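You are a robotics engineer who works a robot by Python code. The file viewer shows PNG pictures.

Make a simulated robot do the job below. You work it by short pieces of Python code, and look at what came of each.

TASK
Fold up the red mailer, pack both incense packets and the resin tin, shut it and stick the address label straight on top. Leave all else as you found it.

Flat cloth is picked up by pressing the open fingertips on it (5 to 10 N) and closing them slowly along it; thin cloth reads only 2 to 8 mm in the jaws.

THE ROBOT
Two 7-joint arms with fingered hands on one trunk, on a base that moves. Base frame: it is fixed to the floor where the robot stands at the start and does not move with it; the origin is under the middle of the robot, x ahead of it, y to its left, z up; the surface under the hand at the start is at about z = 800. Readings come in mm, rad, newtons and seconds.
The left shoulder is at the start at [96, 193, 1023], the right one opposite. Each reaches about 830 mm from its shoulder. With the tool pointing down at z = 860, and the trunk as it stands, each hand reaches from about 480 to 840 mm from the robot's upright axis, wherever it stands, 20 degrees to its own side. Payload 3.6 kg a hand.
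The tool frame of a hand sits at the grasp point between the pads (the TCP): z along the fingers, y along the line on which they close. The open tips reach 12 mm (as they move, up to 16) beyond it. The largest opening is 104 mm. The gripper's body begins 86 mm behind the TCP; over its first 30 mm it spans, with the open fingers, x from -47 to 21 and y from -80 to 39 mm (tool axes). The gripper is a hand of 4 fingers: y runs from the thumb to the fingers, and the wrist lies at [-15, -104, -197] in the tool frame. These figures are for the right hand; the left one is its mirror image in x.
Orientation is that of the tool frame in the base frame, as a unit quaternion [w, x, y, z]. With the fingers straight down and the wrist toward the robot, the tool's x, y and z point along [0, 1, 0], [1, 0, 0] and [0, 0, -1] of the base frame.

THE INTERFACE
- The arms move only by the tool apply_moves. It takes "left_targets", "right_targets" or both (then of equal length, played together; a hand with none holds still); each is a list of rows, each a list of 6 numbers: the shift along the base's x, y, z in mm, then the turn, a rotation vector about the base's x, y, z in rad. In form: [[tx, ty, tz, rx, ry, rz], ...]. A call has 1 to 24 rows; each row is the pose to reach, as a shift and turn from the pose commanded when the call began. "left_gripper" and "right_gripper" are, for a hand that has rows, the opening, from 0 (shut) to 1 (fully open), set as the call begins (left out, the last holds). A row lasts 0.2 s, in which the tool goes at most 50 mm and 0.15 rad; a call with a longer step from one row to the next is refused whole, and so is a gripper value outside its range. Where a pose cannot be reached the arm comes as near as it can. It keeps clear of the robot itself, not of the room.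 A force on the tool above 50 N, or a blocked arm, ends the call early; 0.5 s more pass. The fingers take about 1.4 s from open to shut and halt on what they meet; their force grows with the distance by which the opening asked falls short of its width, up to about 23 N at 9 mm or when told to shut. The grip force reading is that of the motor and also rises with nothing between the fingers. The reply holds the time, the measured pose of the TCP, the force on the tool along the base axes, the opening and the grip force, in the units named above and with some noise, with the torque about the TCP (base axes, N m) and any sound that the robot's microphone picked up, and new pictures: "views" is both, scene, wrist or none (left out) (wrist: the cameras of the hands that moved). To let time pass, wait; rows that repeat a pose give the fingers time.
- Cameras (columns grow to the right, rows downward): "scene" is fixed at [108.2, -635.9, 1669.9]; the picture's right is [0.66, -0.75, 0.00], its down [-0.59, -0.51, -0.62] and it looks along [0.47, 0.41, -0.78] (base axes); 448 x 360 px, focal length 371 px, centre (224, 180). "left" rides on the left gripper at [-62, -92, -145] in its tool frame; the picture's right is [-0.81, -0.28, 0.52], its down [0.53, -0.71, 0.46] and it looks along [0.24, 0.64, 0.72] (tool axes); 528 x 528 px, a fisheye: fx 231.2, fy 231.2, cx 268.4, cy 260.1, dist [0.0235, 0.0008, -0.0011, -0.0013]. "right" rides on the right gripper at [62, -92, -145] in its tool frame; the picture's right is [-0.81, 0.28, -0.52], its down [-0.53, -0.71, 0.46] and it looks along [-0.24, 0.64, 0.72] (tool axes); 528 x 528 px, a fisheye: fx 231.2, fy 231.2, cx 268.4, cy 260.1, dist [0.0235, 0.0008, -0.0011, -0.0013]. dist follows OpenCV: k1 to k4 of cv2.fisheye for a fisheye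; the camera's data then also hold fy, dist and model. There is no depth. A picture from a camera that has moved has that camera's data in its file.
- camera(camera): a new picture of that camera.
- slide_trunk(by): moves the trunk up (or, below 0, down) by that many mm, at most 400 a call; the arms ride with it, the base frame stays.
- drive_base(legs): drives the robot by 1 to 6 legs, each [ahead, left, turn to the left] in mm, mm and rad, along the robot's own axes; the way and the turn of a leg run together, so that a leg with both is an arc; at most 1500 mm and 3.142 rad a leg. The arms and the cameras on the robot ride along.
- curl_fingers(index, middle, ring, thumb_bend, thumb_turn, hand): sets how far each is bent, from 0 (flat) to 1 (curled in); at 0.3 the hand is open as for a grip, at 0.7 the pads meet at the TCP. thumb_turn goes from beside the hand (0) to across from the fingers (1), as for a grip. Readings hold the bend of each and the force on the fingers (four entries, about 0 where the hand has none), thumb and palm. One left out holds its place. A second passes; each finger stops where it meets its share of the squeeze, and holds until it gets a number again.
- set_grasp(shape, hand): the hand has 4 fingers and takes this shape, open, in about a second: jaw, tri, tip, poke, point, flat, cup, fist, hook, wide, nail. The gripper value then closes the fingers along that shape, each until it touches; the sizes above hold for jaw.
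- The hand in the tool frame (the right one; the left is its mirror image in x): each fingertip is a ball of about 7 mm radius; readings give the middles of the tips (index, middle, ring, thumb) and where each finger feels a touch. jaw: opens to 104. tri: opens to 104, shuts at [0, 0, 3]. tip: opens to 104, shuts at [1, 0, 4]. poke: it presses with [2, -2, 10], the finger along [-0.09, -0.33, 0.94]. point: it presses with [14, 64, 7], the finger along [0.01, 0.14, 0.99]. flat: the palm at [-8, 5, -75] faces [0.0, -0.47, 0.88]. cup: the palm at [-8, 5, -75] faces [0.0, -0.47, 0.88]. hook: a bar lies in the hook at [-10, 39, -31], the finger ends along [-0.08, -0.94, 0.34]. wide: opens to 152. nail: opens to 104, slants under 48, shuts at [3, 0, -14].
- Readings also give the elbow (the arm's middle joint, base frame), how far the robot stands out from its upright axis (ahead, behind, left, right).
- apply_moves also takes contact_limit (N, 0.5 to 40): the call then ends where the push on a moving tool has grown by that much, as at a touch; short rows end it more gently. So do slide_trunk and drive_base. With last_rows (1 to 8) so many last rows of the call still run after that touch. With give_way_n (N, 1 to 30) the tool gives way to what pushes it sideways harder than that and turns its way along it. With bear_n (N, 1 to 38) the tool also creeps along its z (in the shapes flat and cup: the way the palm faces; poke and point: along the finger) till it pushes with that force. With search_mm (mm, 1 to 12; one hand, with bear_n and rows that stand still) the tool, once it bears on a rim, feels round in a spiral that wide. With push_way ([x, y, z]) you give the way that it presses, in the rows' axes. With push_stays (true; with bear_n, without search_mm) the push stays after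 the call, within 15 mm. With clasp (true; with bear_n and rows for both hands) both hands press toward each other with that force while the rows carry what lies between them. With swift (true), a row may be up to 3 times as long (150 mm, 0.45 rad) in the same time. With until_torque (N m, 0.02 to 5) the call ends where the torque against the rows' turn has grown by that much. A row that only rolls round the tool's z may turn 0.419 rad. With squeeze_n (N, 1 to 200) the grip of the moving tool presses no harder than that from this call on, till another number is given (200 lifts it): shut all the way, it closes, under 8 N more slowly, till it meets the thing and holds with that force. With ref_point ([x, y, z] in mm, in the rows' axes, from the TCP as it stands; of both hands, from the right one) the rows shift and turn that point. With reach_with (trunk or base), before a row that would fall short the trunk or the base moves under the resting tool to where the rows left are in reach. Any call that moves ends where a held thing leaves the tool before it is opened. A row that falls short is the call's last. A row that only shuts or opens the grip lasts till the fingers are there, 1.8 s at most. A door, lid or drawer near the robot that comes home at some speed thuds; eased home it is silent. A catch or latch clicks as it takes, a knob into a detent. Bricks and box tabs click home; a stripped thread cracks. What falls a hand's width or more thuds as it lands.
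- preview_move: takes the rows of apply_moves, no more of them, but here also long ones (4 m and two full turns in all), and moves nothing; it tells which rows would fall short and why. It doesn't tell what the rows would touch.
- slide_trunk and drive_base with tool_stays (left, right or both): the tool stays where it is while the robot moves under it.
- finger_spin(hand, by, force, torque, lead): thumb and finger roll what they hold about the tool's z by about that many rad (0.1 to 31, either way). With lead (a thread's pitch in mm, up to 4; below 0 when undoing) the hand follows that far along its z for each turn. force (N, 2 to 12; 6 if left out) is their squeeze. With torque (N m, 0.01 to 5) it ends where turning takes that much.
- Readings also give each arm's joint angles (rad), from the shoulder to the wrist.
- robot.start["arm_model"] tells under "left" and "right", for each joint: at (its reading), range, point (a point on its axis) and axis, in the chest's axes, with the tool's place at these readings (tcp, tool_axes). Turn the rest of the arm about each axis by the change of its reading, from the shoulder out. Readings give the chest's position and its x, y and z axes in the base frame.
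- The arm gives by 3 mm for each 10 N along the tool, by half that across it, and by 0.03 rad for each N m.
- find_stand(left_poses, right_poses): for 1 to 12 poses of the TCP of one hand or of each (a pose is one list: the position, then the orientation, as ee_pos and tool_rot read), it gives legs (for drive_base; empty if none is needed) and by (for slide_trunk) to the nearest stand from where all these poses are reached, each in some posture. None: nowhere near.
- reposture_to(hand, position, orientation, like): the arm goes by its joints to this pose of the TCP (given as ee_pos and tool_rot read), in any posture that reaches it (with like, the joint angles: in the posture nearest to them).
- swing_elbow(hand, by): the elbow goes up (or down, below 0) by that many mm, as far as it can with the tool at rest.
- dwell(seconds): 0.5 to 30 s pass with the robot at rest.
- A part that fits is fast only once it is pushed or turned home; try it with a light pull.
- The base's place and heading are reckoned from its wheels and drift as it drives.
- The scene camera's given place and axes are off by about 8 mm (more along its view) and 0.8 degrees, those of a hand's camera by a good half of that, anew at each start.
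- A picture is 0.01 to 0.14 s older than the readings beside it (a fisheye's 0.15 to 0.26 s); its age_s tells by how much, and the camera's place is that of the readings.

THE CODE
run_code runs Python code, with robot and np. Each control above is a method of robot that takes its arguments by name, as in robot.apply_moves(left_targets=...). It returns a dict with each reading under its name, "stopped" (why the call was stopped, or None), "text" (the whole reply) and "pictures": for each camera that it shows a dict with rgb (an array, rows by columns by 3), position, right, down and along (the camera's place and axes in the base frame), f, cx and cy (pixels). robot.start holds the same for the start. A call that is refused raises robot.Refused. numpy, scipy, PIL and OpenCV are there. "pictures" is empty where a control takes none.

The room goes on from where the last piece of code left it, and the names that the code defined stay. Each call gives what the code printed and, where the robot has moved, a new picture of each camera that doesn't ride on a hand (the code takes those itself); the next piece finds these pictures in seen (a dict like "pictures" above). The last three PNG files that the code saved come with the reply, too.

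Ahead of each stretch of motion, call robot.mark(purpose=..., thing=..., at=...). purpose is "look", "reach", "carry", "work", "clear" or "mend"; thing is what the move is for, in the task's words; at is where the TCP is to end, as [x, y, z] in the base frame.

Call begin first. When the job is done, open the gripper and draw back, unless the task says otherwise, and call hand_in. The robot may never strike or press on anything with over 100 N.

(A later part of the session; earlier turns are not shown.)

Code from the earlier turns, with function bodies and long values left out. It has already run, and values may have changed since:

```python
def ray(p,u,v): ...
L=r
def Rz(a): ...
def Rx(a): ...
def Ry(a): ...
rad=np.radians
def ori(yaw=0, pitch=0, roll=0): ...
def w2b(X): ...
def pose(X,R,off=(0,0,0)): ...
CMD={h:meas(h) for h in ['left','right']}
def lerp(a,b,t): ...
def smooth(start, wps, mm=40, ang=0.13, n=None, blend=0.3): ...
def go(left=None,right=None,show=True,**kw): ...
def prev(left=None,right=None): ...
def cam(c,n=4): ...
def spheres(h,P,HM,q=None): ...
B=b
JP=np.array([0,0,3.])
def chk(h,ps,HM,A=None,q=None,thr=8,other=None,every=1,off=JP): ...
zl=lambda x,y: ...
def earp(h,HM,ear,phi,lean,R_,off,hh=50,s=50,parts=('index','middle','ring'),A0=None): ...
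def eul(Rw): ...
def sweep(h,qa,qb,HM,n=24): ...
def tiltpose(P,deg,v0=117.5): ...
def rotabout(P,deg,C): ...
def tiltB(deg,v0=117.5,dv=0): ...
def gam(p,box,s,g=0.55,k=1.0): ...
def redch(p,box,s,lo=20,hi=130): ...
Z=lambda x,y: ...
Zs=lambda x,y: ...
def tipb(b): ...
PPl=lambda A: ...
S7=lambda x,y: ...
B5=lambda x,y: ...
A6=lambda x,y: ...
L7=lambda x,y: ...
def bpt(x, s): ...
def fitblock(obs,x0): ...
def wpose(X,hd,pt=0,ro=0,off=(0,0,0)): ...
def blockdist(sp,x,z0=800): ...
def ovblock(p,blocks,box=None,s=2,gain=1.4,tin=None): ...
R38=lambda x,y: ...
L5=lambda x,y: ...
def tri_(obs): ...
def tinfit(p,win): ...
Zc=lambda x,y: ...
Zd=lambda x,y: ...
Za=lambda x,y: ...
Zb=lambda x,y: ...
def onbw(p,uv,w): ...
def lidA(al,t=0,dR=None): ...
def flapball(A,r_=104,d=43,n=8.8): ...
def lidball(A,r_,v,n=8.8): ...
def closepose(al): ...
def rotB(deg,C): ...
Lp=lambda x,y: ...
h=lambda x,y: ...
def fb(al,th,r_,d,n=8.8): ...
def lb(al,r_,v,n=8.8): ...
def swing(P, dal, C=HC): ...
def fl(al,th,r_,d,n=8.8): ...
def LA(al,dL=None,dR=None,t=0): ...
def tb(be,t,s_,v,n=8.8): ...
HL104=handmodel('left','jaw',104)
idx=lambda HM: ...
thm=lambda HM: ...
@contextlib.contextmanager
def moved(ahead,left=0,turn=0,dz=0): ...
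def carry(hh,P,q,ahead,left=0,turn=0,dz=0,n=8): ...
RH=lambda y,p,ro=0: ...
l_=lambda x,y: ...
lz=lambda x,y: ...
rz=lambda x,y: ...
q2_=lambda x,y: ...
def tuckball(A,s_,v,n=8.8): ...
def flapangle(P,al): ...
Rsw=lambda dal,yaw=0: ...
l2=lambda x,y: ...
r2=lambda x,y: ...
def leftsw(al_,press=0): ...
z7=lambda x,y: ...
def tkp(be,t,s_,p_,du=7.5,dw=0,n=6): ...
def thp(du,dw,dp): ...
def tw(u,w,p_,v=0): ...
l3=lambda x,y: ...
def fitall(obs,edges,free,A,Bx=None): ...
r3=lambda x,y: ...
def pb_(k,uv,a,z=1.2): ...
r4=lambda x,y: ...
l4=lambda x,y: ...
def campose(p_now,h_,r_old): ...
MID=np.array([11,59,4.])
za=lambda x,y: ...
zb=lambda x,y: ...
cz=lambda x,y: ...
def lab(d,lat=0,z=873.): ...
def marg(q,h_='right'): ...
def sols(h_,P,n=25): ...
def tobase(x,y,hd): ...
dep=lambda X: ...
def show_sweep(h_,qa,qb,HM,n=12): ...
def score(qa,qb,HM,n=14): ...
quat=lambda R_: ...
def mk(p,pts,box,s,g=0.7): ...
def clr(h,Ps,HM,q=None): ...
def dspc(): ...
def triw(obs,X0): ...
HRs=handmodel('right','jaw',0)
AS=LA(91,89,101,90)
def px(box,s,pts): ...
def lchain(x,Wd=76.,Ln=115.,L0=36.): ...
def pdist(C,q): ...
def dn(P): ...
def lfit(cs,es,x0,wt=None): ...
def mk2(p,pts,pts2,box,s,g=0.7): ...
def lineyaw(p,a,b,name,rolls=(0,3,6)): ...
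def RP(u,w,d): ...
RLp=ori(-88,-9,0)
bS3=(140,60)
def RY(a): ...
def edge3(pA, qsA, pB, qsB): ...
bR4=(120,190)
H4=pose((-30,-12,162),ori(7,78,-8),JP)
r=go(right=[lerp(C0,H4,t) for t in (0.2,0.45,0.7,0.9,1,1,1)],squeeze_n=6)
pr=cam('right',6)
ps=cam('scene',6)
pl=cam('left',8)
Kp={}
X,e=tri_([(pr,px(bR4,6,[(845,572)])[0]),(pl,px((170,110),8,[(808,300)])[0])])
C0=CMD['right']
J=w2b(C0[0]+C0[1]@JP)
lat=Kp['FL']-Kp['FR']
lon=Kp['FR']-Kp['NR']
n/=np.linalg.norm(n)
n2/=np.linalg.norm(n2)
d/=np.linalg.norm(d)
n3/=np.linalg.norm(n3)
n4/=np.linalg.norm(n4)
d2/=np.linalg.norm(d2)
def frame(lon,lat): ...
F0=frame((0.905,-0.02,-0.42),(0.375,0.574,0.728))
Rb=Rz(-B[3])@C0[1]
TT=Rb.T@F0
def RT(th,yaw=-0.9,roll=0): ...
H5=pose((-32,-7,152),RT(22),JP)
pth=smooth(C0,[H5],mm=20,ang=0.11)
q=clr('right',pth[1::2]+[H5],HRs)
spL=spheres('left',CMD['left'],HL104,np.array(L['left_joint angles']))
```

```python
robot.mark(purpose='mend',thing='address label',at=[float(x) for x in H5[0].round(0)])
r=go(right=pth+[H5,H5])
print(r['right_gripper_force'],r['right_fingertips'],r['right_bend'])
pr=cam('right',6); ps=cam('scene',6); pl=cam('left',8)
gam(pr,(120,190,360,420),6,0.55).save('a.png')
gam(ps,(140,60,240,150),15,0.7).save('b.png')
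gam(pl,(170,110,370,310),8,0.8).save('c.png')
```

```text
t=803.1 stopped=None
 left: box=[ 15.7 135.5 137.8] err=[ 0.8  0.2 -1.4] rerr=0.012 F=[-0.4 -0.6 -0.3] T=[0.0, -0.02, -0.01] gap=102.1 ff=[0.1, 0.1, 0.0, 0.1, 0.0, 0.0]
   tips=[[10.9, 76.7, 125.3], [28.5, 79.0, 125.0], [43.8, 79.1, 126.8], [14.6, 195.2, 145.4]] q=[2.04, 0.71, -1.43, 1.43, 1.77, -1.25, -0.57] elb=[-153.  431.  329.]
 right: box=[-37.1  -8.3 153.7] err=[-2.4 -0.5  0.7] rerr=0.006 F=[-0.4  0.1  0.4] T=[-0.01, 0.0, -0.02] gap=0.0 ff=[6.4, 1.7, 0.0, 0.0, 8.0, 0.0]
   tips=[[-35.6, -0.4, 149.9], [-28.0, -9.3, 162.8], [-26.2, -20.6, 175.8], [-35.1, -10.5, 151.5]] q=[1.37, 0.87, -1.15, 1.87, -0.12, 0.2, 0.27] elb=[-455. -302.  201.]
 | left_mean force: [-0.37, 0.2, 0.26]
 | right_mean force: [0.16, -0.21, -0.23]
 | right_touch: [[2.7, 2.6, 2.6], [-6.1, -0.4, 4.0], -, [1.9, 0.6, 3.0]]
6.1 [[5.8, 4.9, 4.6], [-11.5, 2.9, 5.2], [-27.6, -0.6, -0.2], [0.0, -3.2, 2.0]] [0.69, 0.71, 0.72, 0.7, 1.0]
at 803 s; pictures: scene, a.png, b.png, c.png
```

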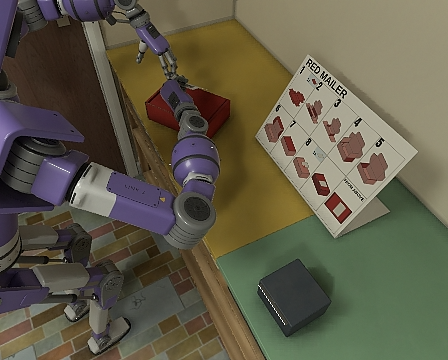

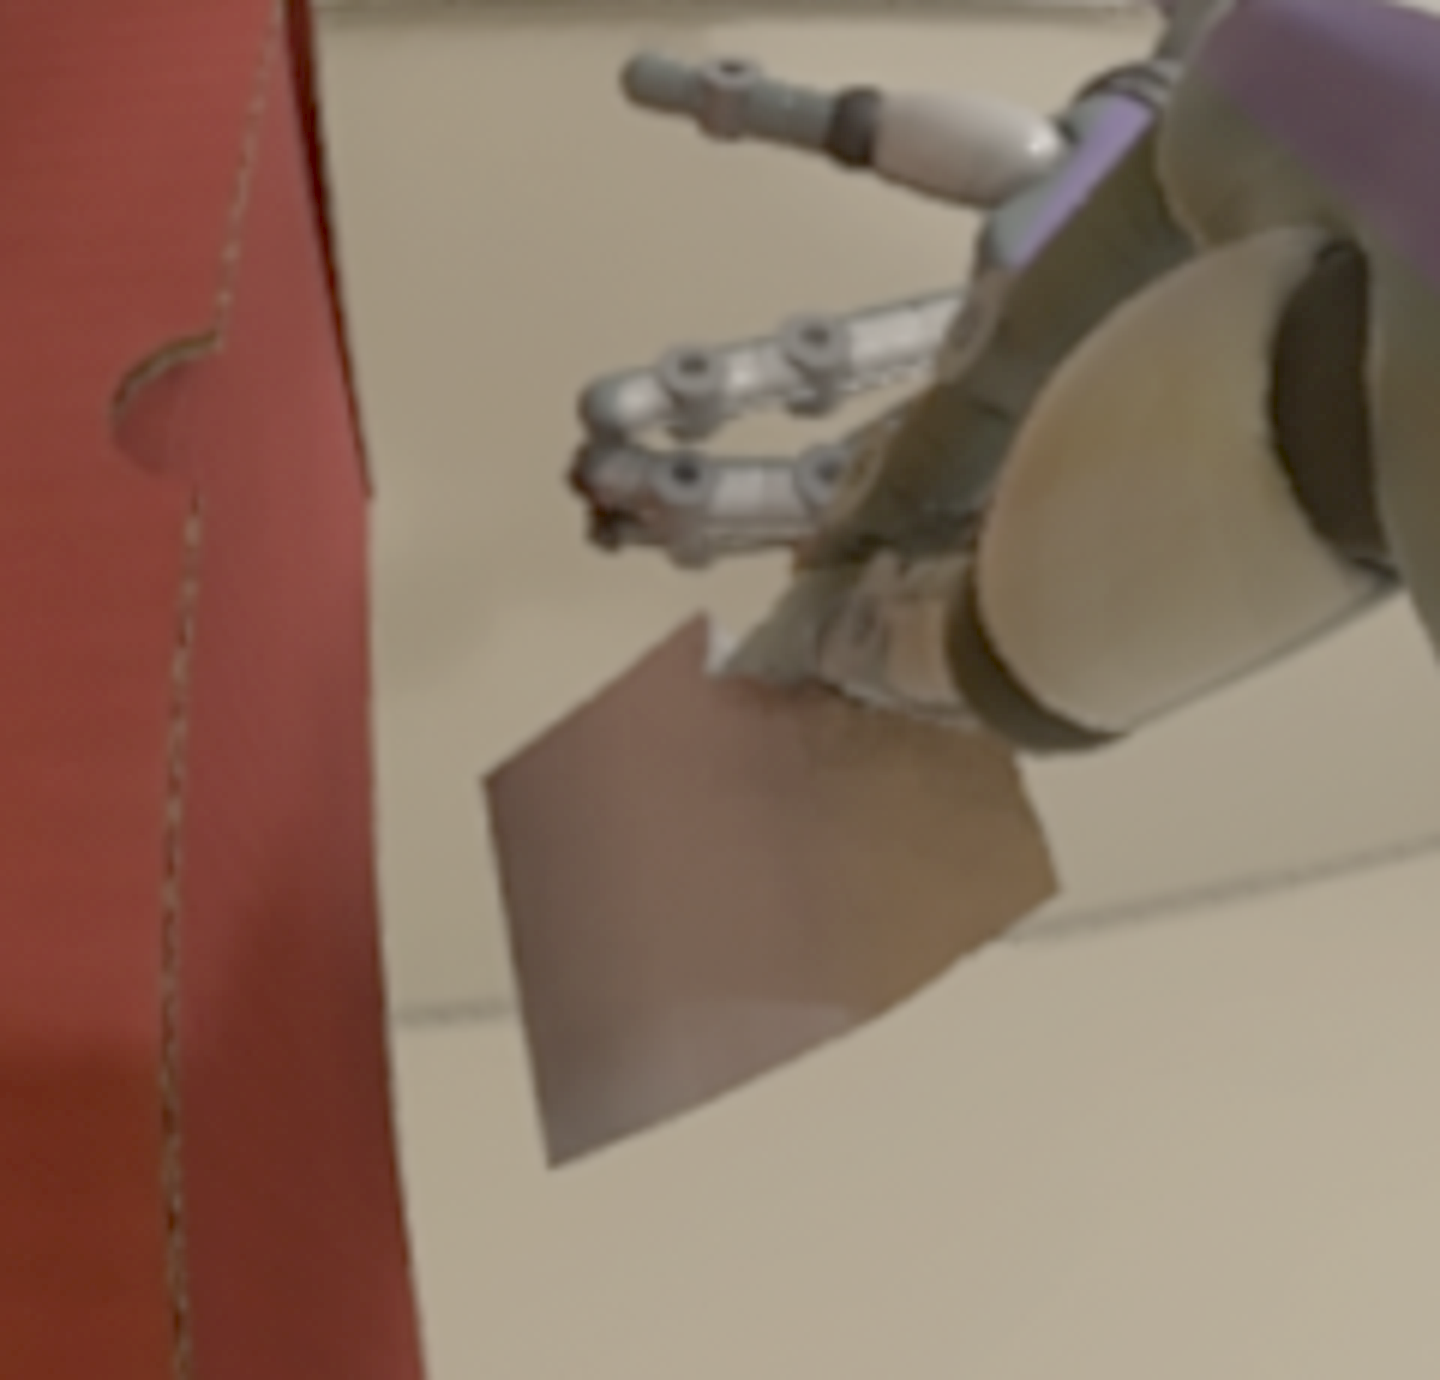

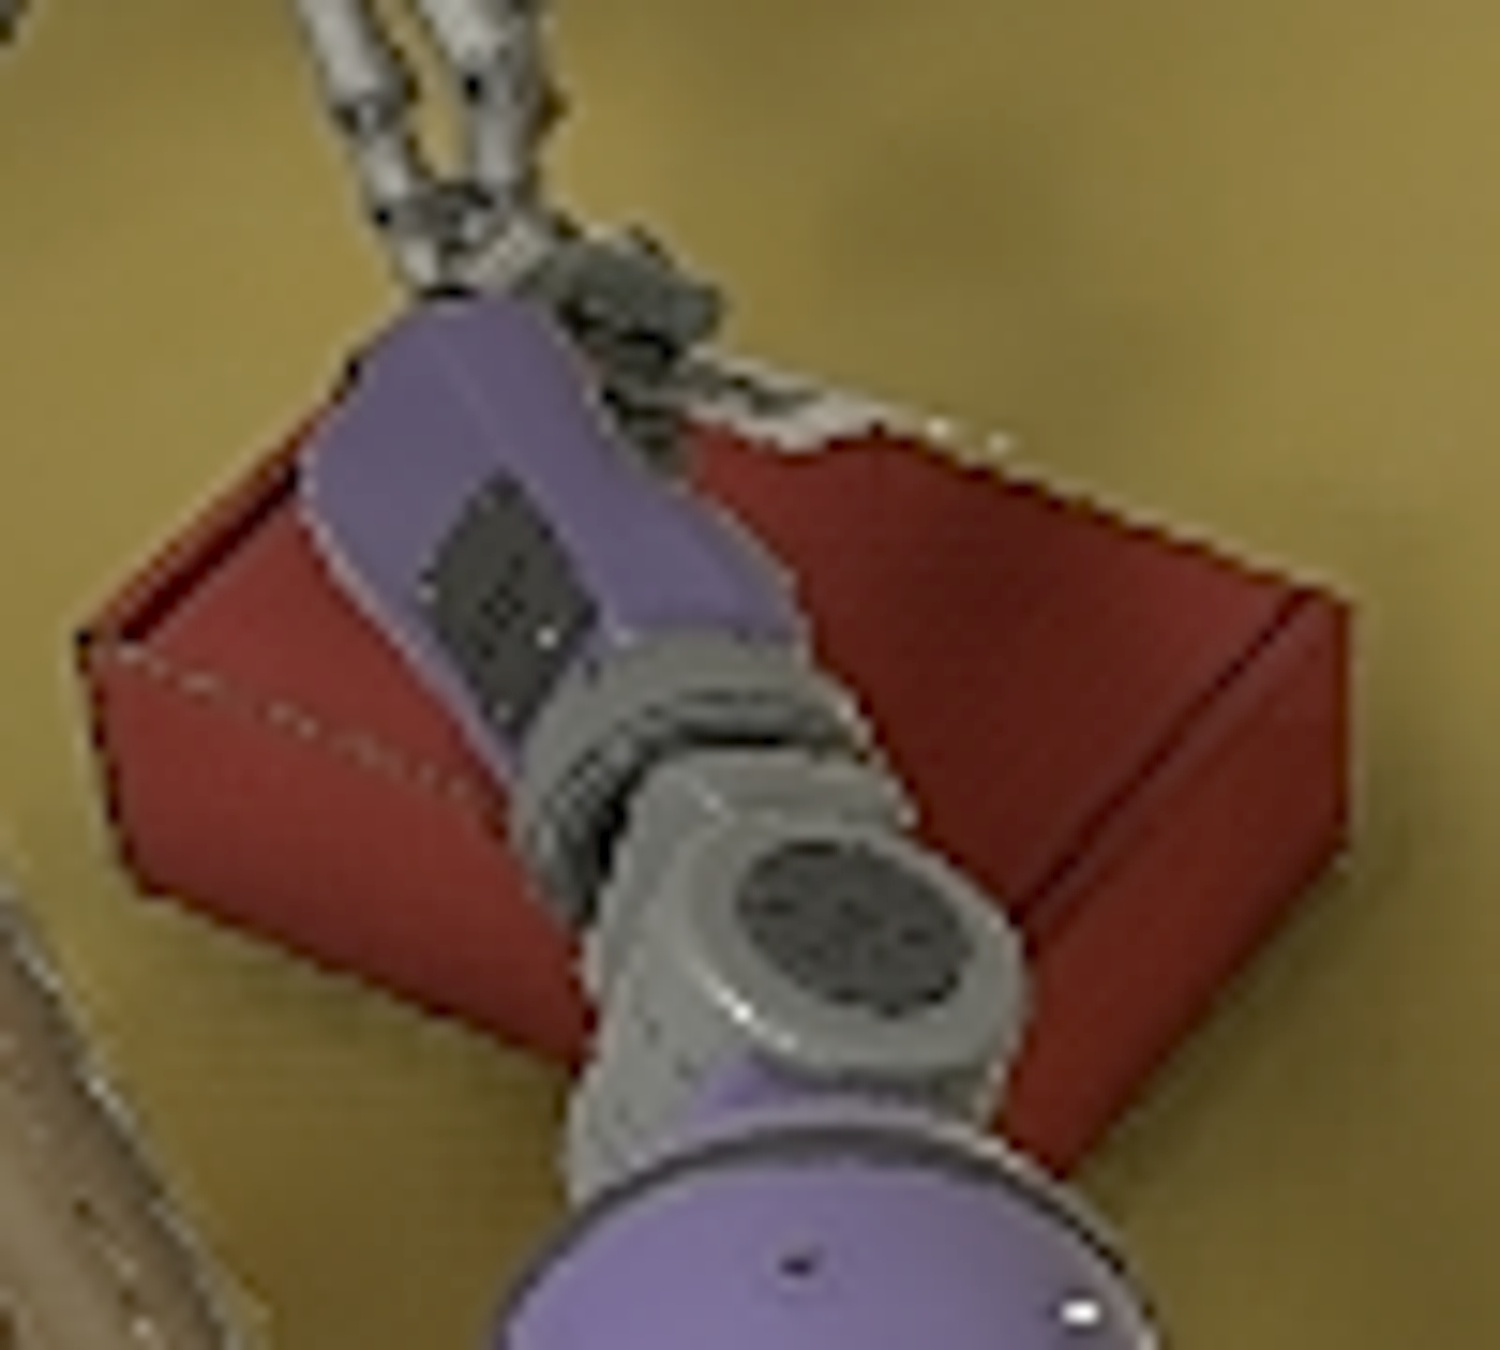

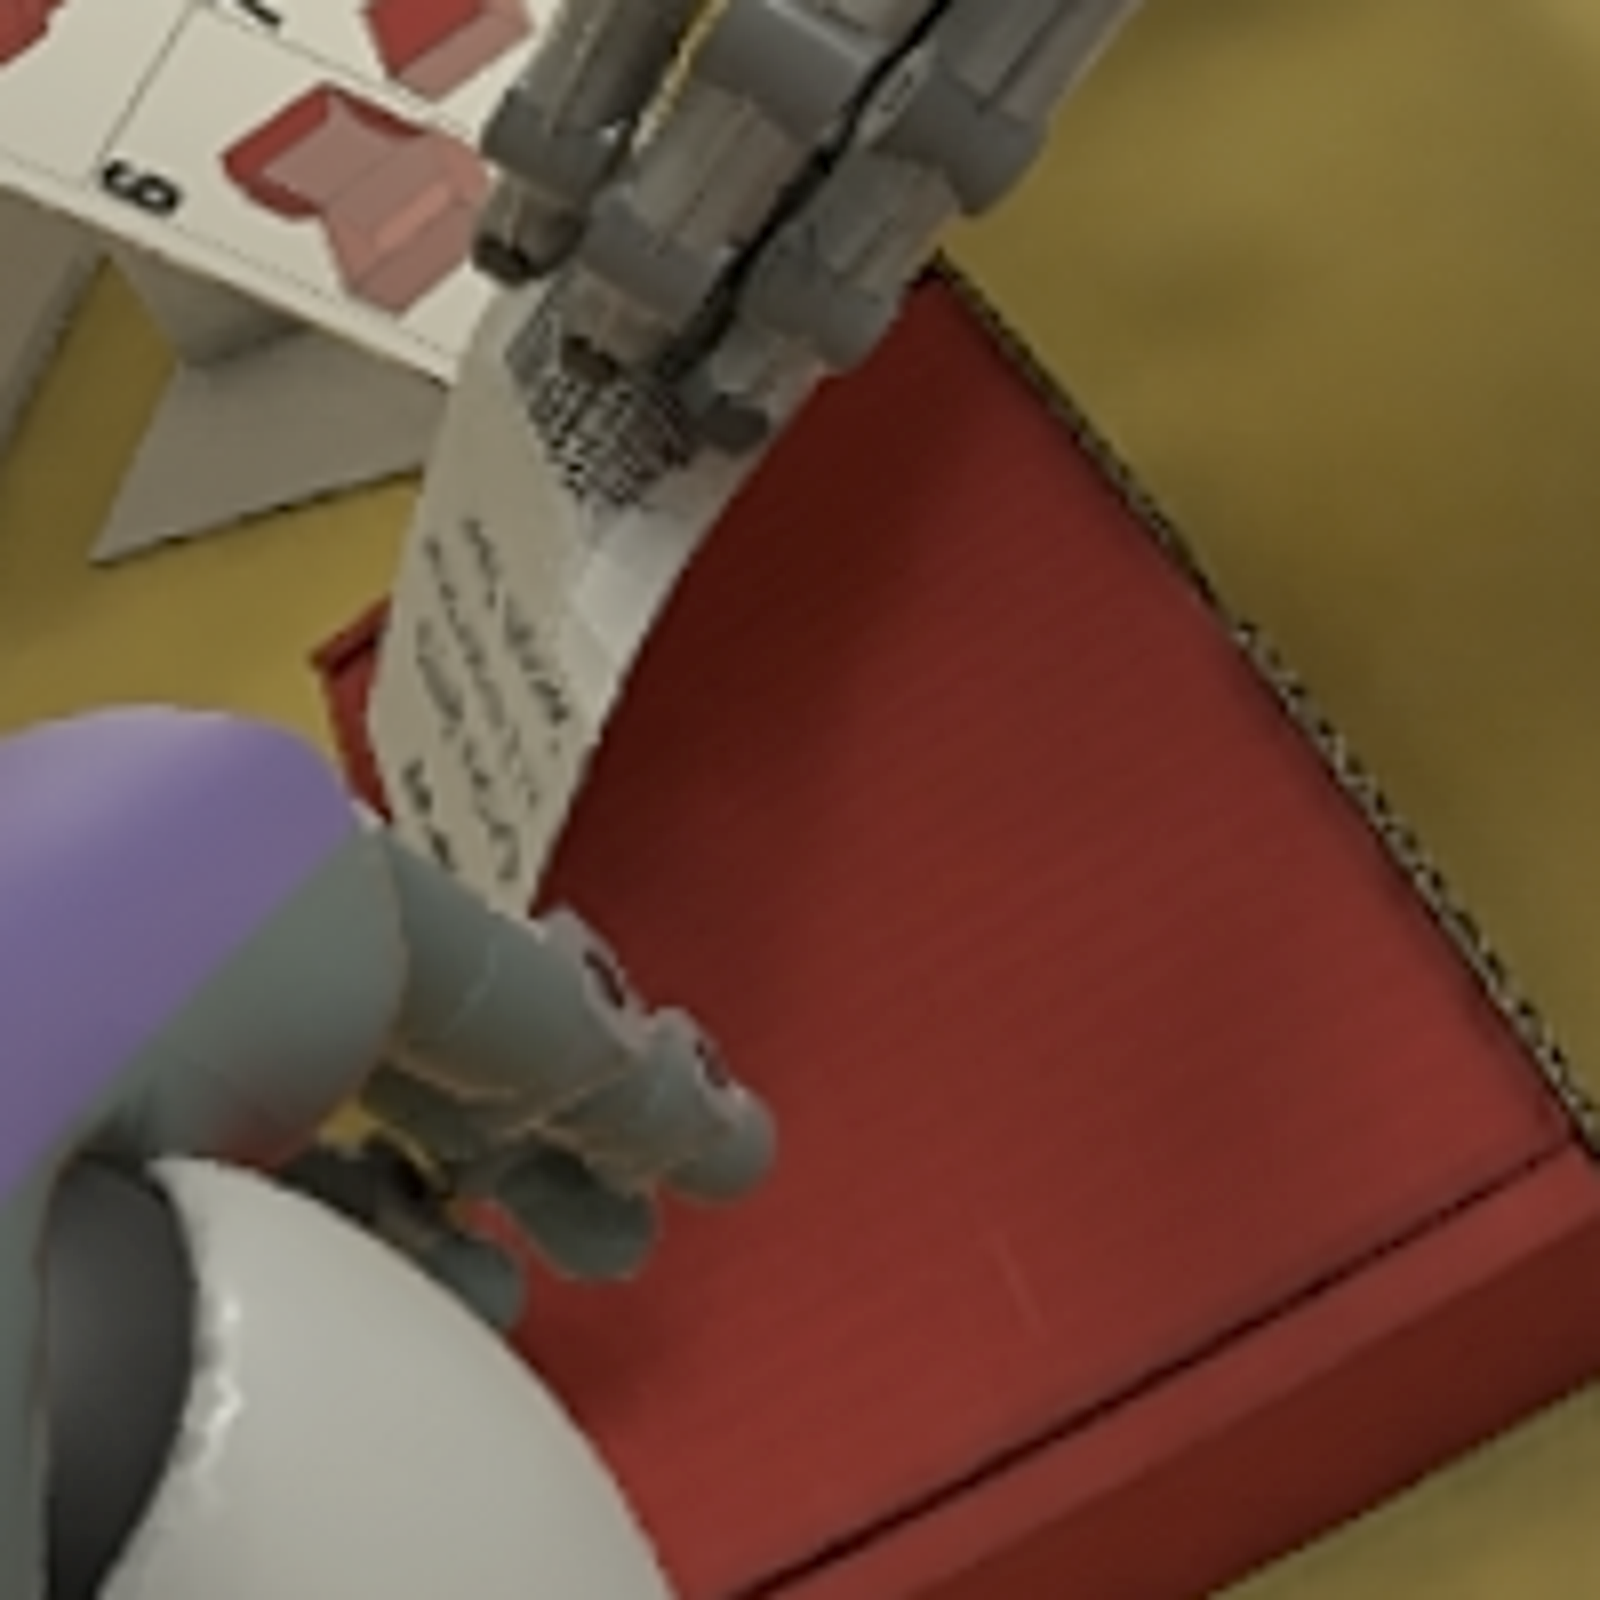

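```python
bL5=(170,110)
print('FR',tri_([(pr,px(bR4,6,[(550,1170)])[0]),(pl,px(bL5,8,[(368,715)])[0])]))
print('NR',tri_([(pr,px(bR4,6,[(1060,888)])[0]),(ps,px(bS3,15,[(800,452)])[0])]))
print('Ltab',tri_([(pr,px(bR4,6,[(710,675)])[0]),(pl,px(bL5,8,[(690,560)])[0])]))
print('Lkink',tri_([(pr,px(bR4,6,[(705,607)])[0]),(pl,px(bL5,8,[(600,745)])[0])]))
lineyaw(pr,*px(bR4,6,[(550,1170),(482,778)]),'R far edge',(-4,-3,-2,-1,0,1,2))
for nm,a,b in [('far edge',(368,715),(395,815)),('text4',(565,745),(468,522)),('text3',(538,805),(428,540)),('order',(510,878),(425,625))]:
    lineyaw(pl,*px(bL5,8,[a,b]),nm,(-4,-2,0,2))
lineyaw(pl,*px(bL5,8,[(1600,1132),(945,252)]),'box front outer',(0,))
lineyaw(pl,*px(bL5,8,[(1578,1138),(935,280)]),'box front inner',(0,))
print('left edge',edge3(pl,px(bL5,8,[(590,765),(560,840),(530,912)]),pr,px(bR4,6,[(705,607),(600,690),(482,778)])))
print('right edge',edge3(pl,px(bL5,8,[(468,345),(440,425),(410,530),(385,630),(368,715)]),pr,px(bR4,6,[(1060,888),(960,962),(880,1015),(700,1105),(550,1170)])))
gam(pl,(208,145,268,230),22,0.8).save('a.png')
```

```text
FR (array([ 49.4, -55.9, 100.3]), np.float64(0.5))
NR (array([-41.4, -52.9, 162.7]), np.float64(0.2))
Ltab (array([-16.7,  -2.9, 130.8]), np.float64(1.5))
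Lkink (array([  3.2,  22.7, 135.2]), np.float64(1.3))
R far edge [0.   0.05 1.  ] [-0.1, 16.6, 50.2, 71.3, 89.9, 108.5, 129.5]
far edge [ 0.89 -0.02  0.46] [-3.1, -2.0, -1.0, 0.1]
text4 [-0.95 -0.02 -0.3 ] [-0.1, 0.5, 1.1, 1.8]
text3 [-0.94 -0.02 -0.33] [0.1, 0.8, 1.5, 2.2]
order [-0.92  0.01 -0.39] [-2.1, -1.2, -0.4, 0.5]
box front outer [-0.99  0.02  0.14] [-0.9]
box front inner [-0.99  0.01  0.13] [-0.3]
left edge [[8.0, 15.3, 124.5, 0.0], [18.7, 14.8, 116.0, -0.1], [29.2, 15.9, 109.0, 0.0]]
right edge [[-0.4, -90.9, 124.5, -37.8], [9.6, -75.1, 124.5, -19.8], [20.7, -55.0, 124.5, 0.3], [36.2, -56.1, 111.0, -0.3], [49.3, -55.4, 99.5, 1.5]]
at 803 s; pictures: a.png
```

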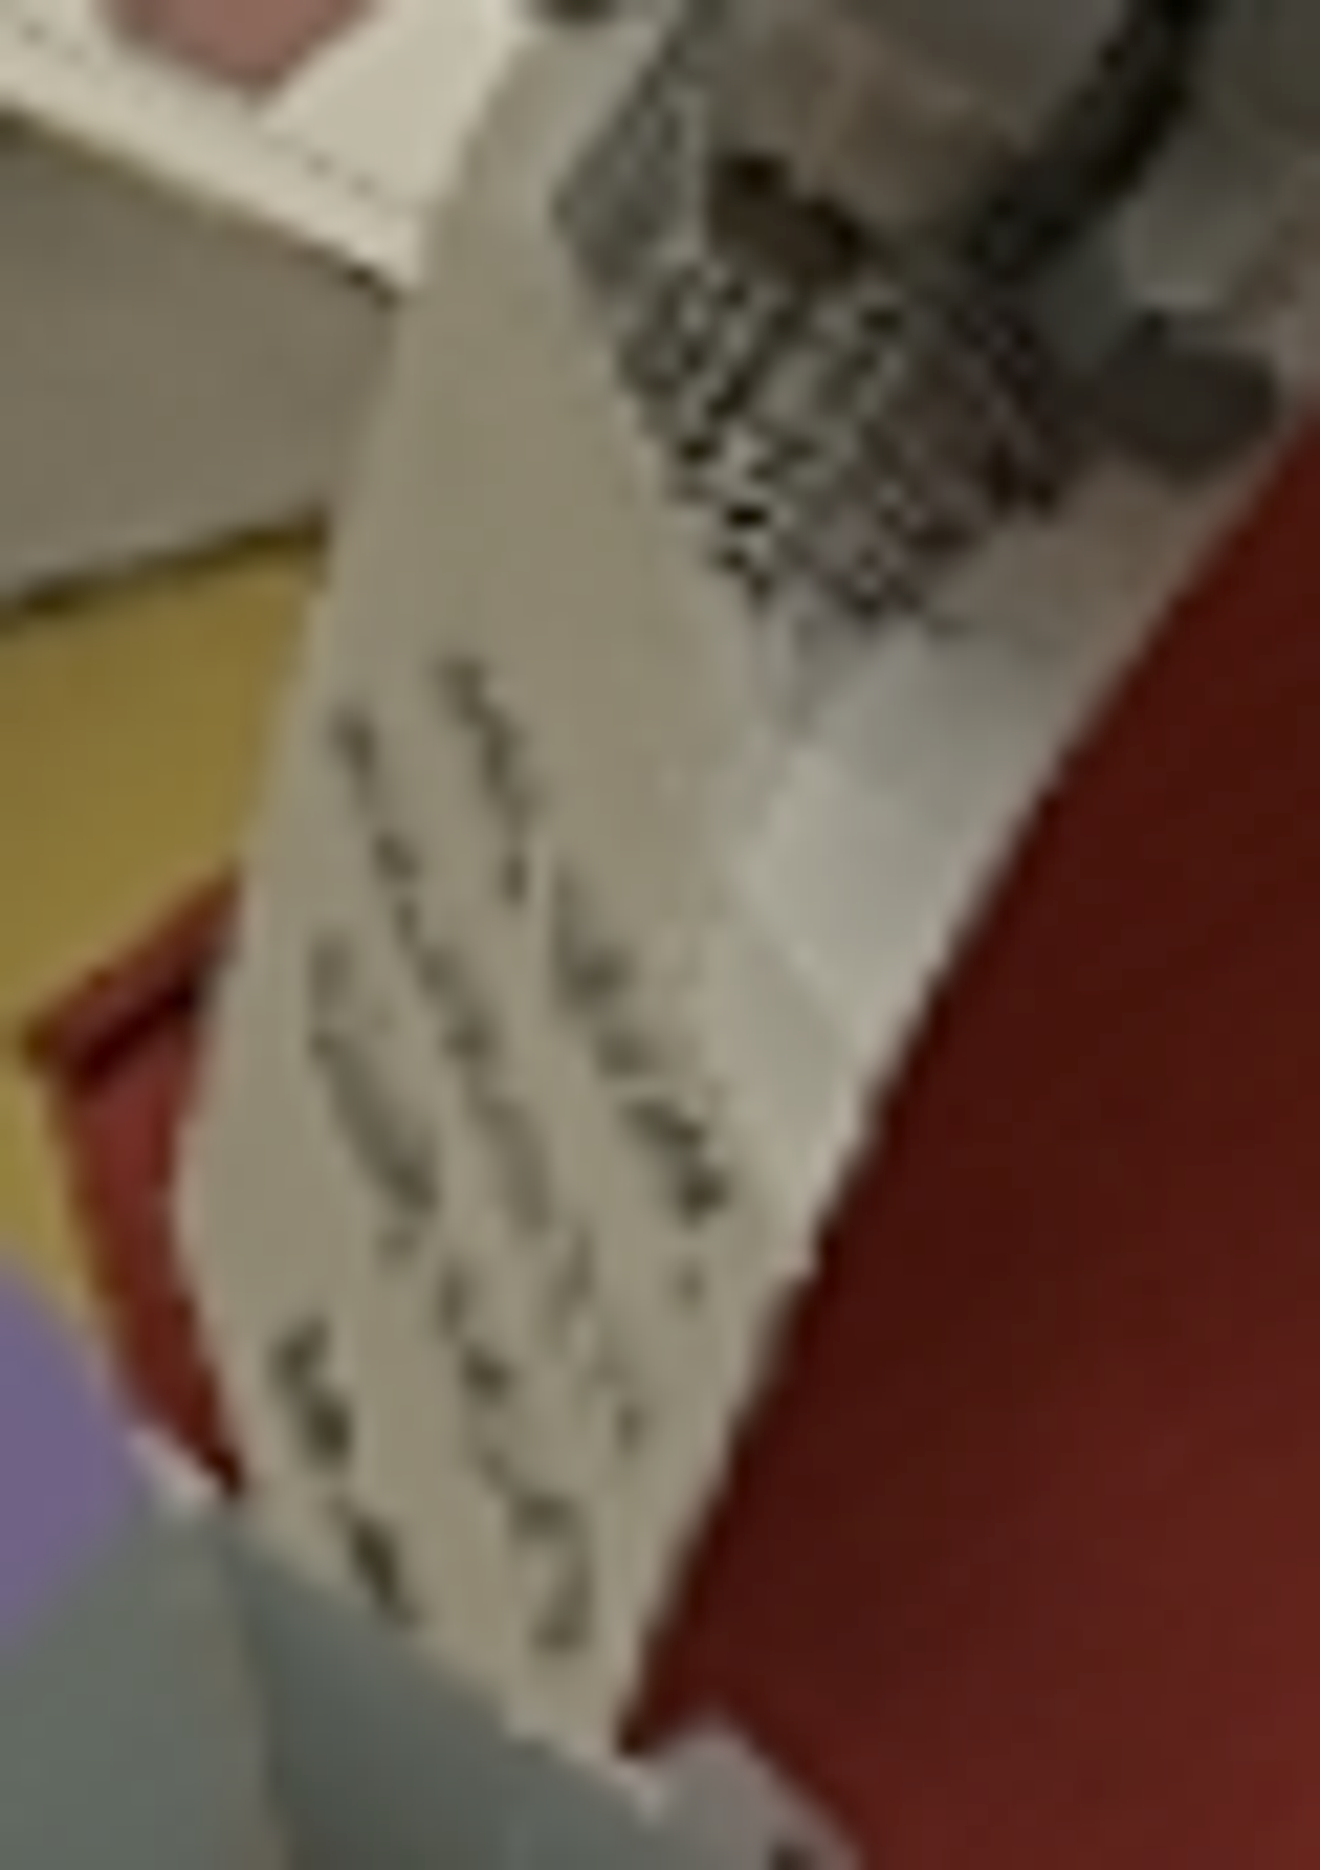

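```python
def RQ(u,w,th,v=-7.5,ro=2.5): return pose((u,v,w),RT(th,-0.7,ro),JP)
pathR=[RQ(-30,147,22,-7.2,1),RQ(-27.5,140,22,-7.4,2),RQ(-25.5,133,22),RQ(-25,128,22.5),RQ(-28,124,25),RQ(-30.5,120,28),RQ(-32.5,116,32),RQ(-33,112,36),RQ(-32.5,109,39.5),RQ(-32,107,42),RQ(-32,107,42)]
pathL=smooth(CMD['left'],[pose((30,48,108),RLp,MID)],n=len(pathR))
spL=spheres('left',pose((31,-15,82),RLp,MID),HL104,np.array(L['left_joint angles']))
q=chk('right',pathR[3::3]+pathR[-1:],HRs,AS,thr=20,other=spL); clr('right',pathR[-1:],HRs,q)
prev(left=pathL,right=pathR)
robot.mark(purpose='carry',thing='address label',at=[float(x) for x in pathR[-1][0].round(0)])
r=go(left=pathL,right=pathR)
print(r['right_gripper_force'],r['right_fingertips'],r['right_bend'])
pr=cam('right',6); ps=cam('scene',6); pl=cam('left',8)
gam(pr,(120,190,360,420),6,0.55).save('a.png')
gam(ps,(140,60,240,150),15,0.7).save('b.png')
gam(pl,(190,130,390,330),8,0.8).save('c.png')
```

```text
0 [-25.  -8. 128.] e 0 [ 1.3  0.8 -1.1  1.8 -0.1  0.3  0.2]   13
  1 [-33.  -7. 116.] e 0 [ 1.5  0.9 -1.3  1.8 -0.1  0.2  0.4]   16
  2 [-32.  -8. 107.] e 0 [ 1.7  0.9 -1.5  1.8 -0.1  0.2  0.6]   12
  3 [-32.  -8. 107.] e 0 [ 1.7  0.9 -1.5  1.8 -0.1  0.2  0.6]   12
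0 [722.  79. 909.] e 0 [ 1.7  0.9 -1.5  1.8 -0.1  0.2  0.6] {}
every row is in reach
left fingertips at the last pose, as now bent (base frame): [[756.0, 144.0, 909.0], [773.0, 149.0, 909.0], [788.0, 152.0, 910.0], [732.0, 259.0, 929.0]]
right fingertips at the last pose, as now bent (base frame): [[717.0, 88.0, 905.0], [730.0, 81.0, 914.0], [739.0, 72.0, 925.0], [721.0, 78.0, 906.0]]
t=805.6 stopped=None
 left: box=[ 18.2 106.1 121.7] err=[1.2 0.8 0.5] rerr=0.010 F=[0.1 0.7 0.2] T=[0.02, 0.03, 0.0] gap=102.1 ff=[0.0, 0.0, 0.1, 0.0, 0.1, 0.0]
   tips=[[13.5, 47.3, 109.2], [31.1, 49.6, 108.9], [46.4, 49.7, 110.8], [17.0, 165.8, 129.2]] q=[2.01, 0.63, -1.44, 1.37, 1.73, -1.22, -0.56] elb=[-145.  410.  317.]
 right: box=[-37.9  -8.1 108.3] err=[-3.7  0.3 -0.5] rerr=0.006 F=[-0.5 -0.3  0. ] T=[0.01, 0.01, 0.03] gap=0.0 ff=[5.3, 1.4, 0.1, 0.0, 6.9, 0.0]
   tips=[[-38.9, -0.9, 104.3], [-27.8, -9.5, 113.9], [-20.1, -21.2, 124.8], [-36.8, -10.9, 104.1]] q=[1.7, 0.88, -1.55, 1.8, -0.04, 0.18, 0.61] elb=[-419. -308.  257.]
 | right_touch: [[2.5, 1.8, 3.1], [-5.6, -0.4, 3.9], -, [2.7, 0.3, 4.3]]
6.3 [[6.3, 3.9, 3.7], [-10.7, 2.8, 3.8], [-27.6, -0.6, -0.2], [0.5, -4.5, 2.6]] [0.7, 0.71, 0.72, 0.7, 1.0]
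at 806 s; pictures: scene, a.png, b.png, c.png
```

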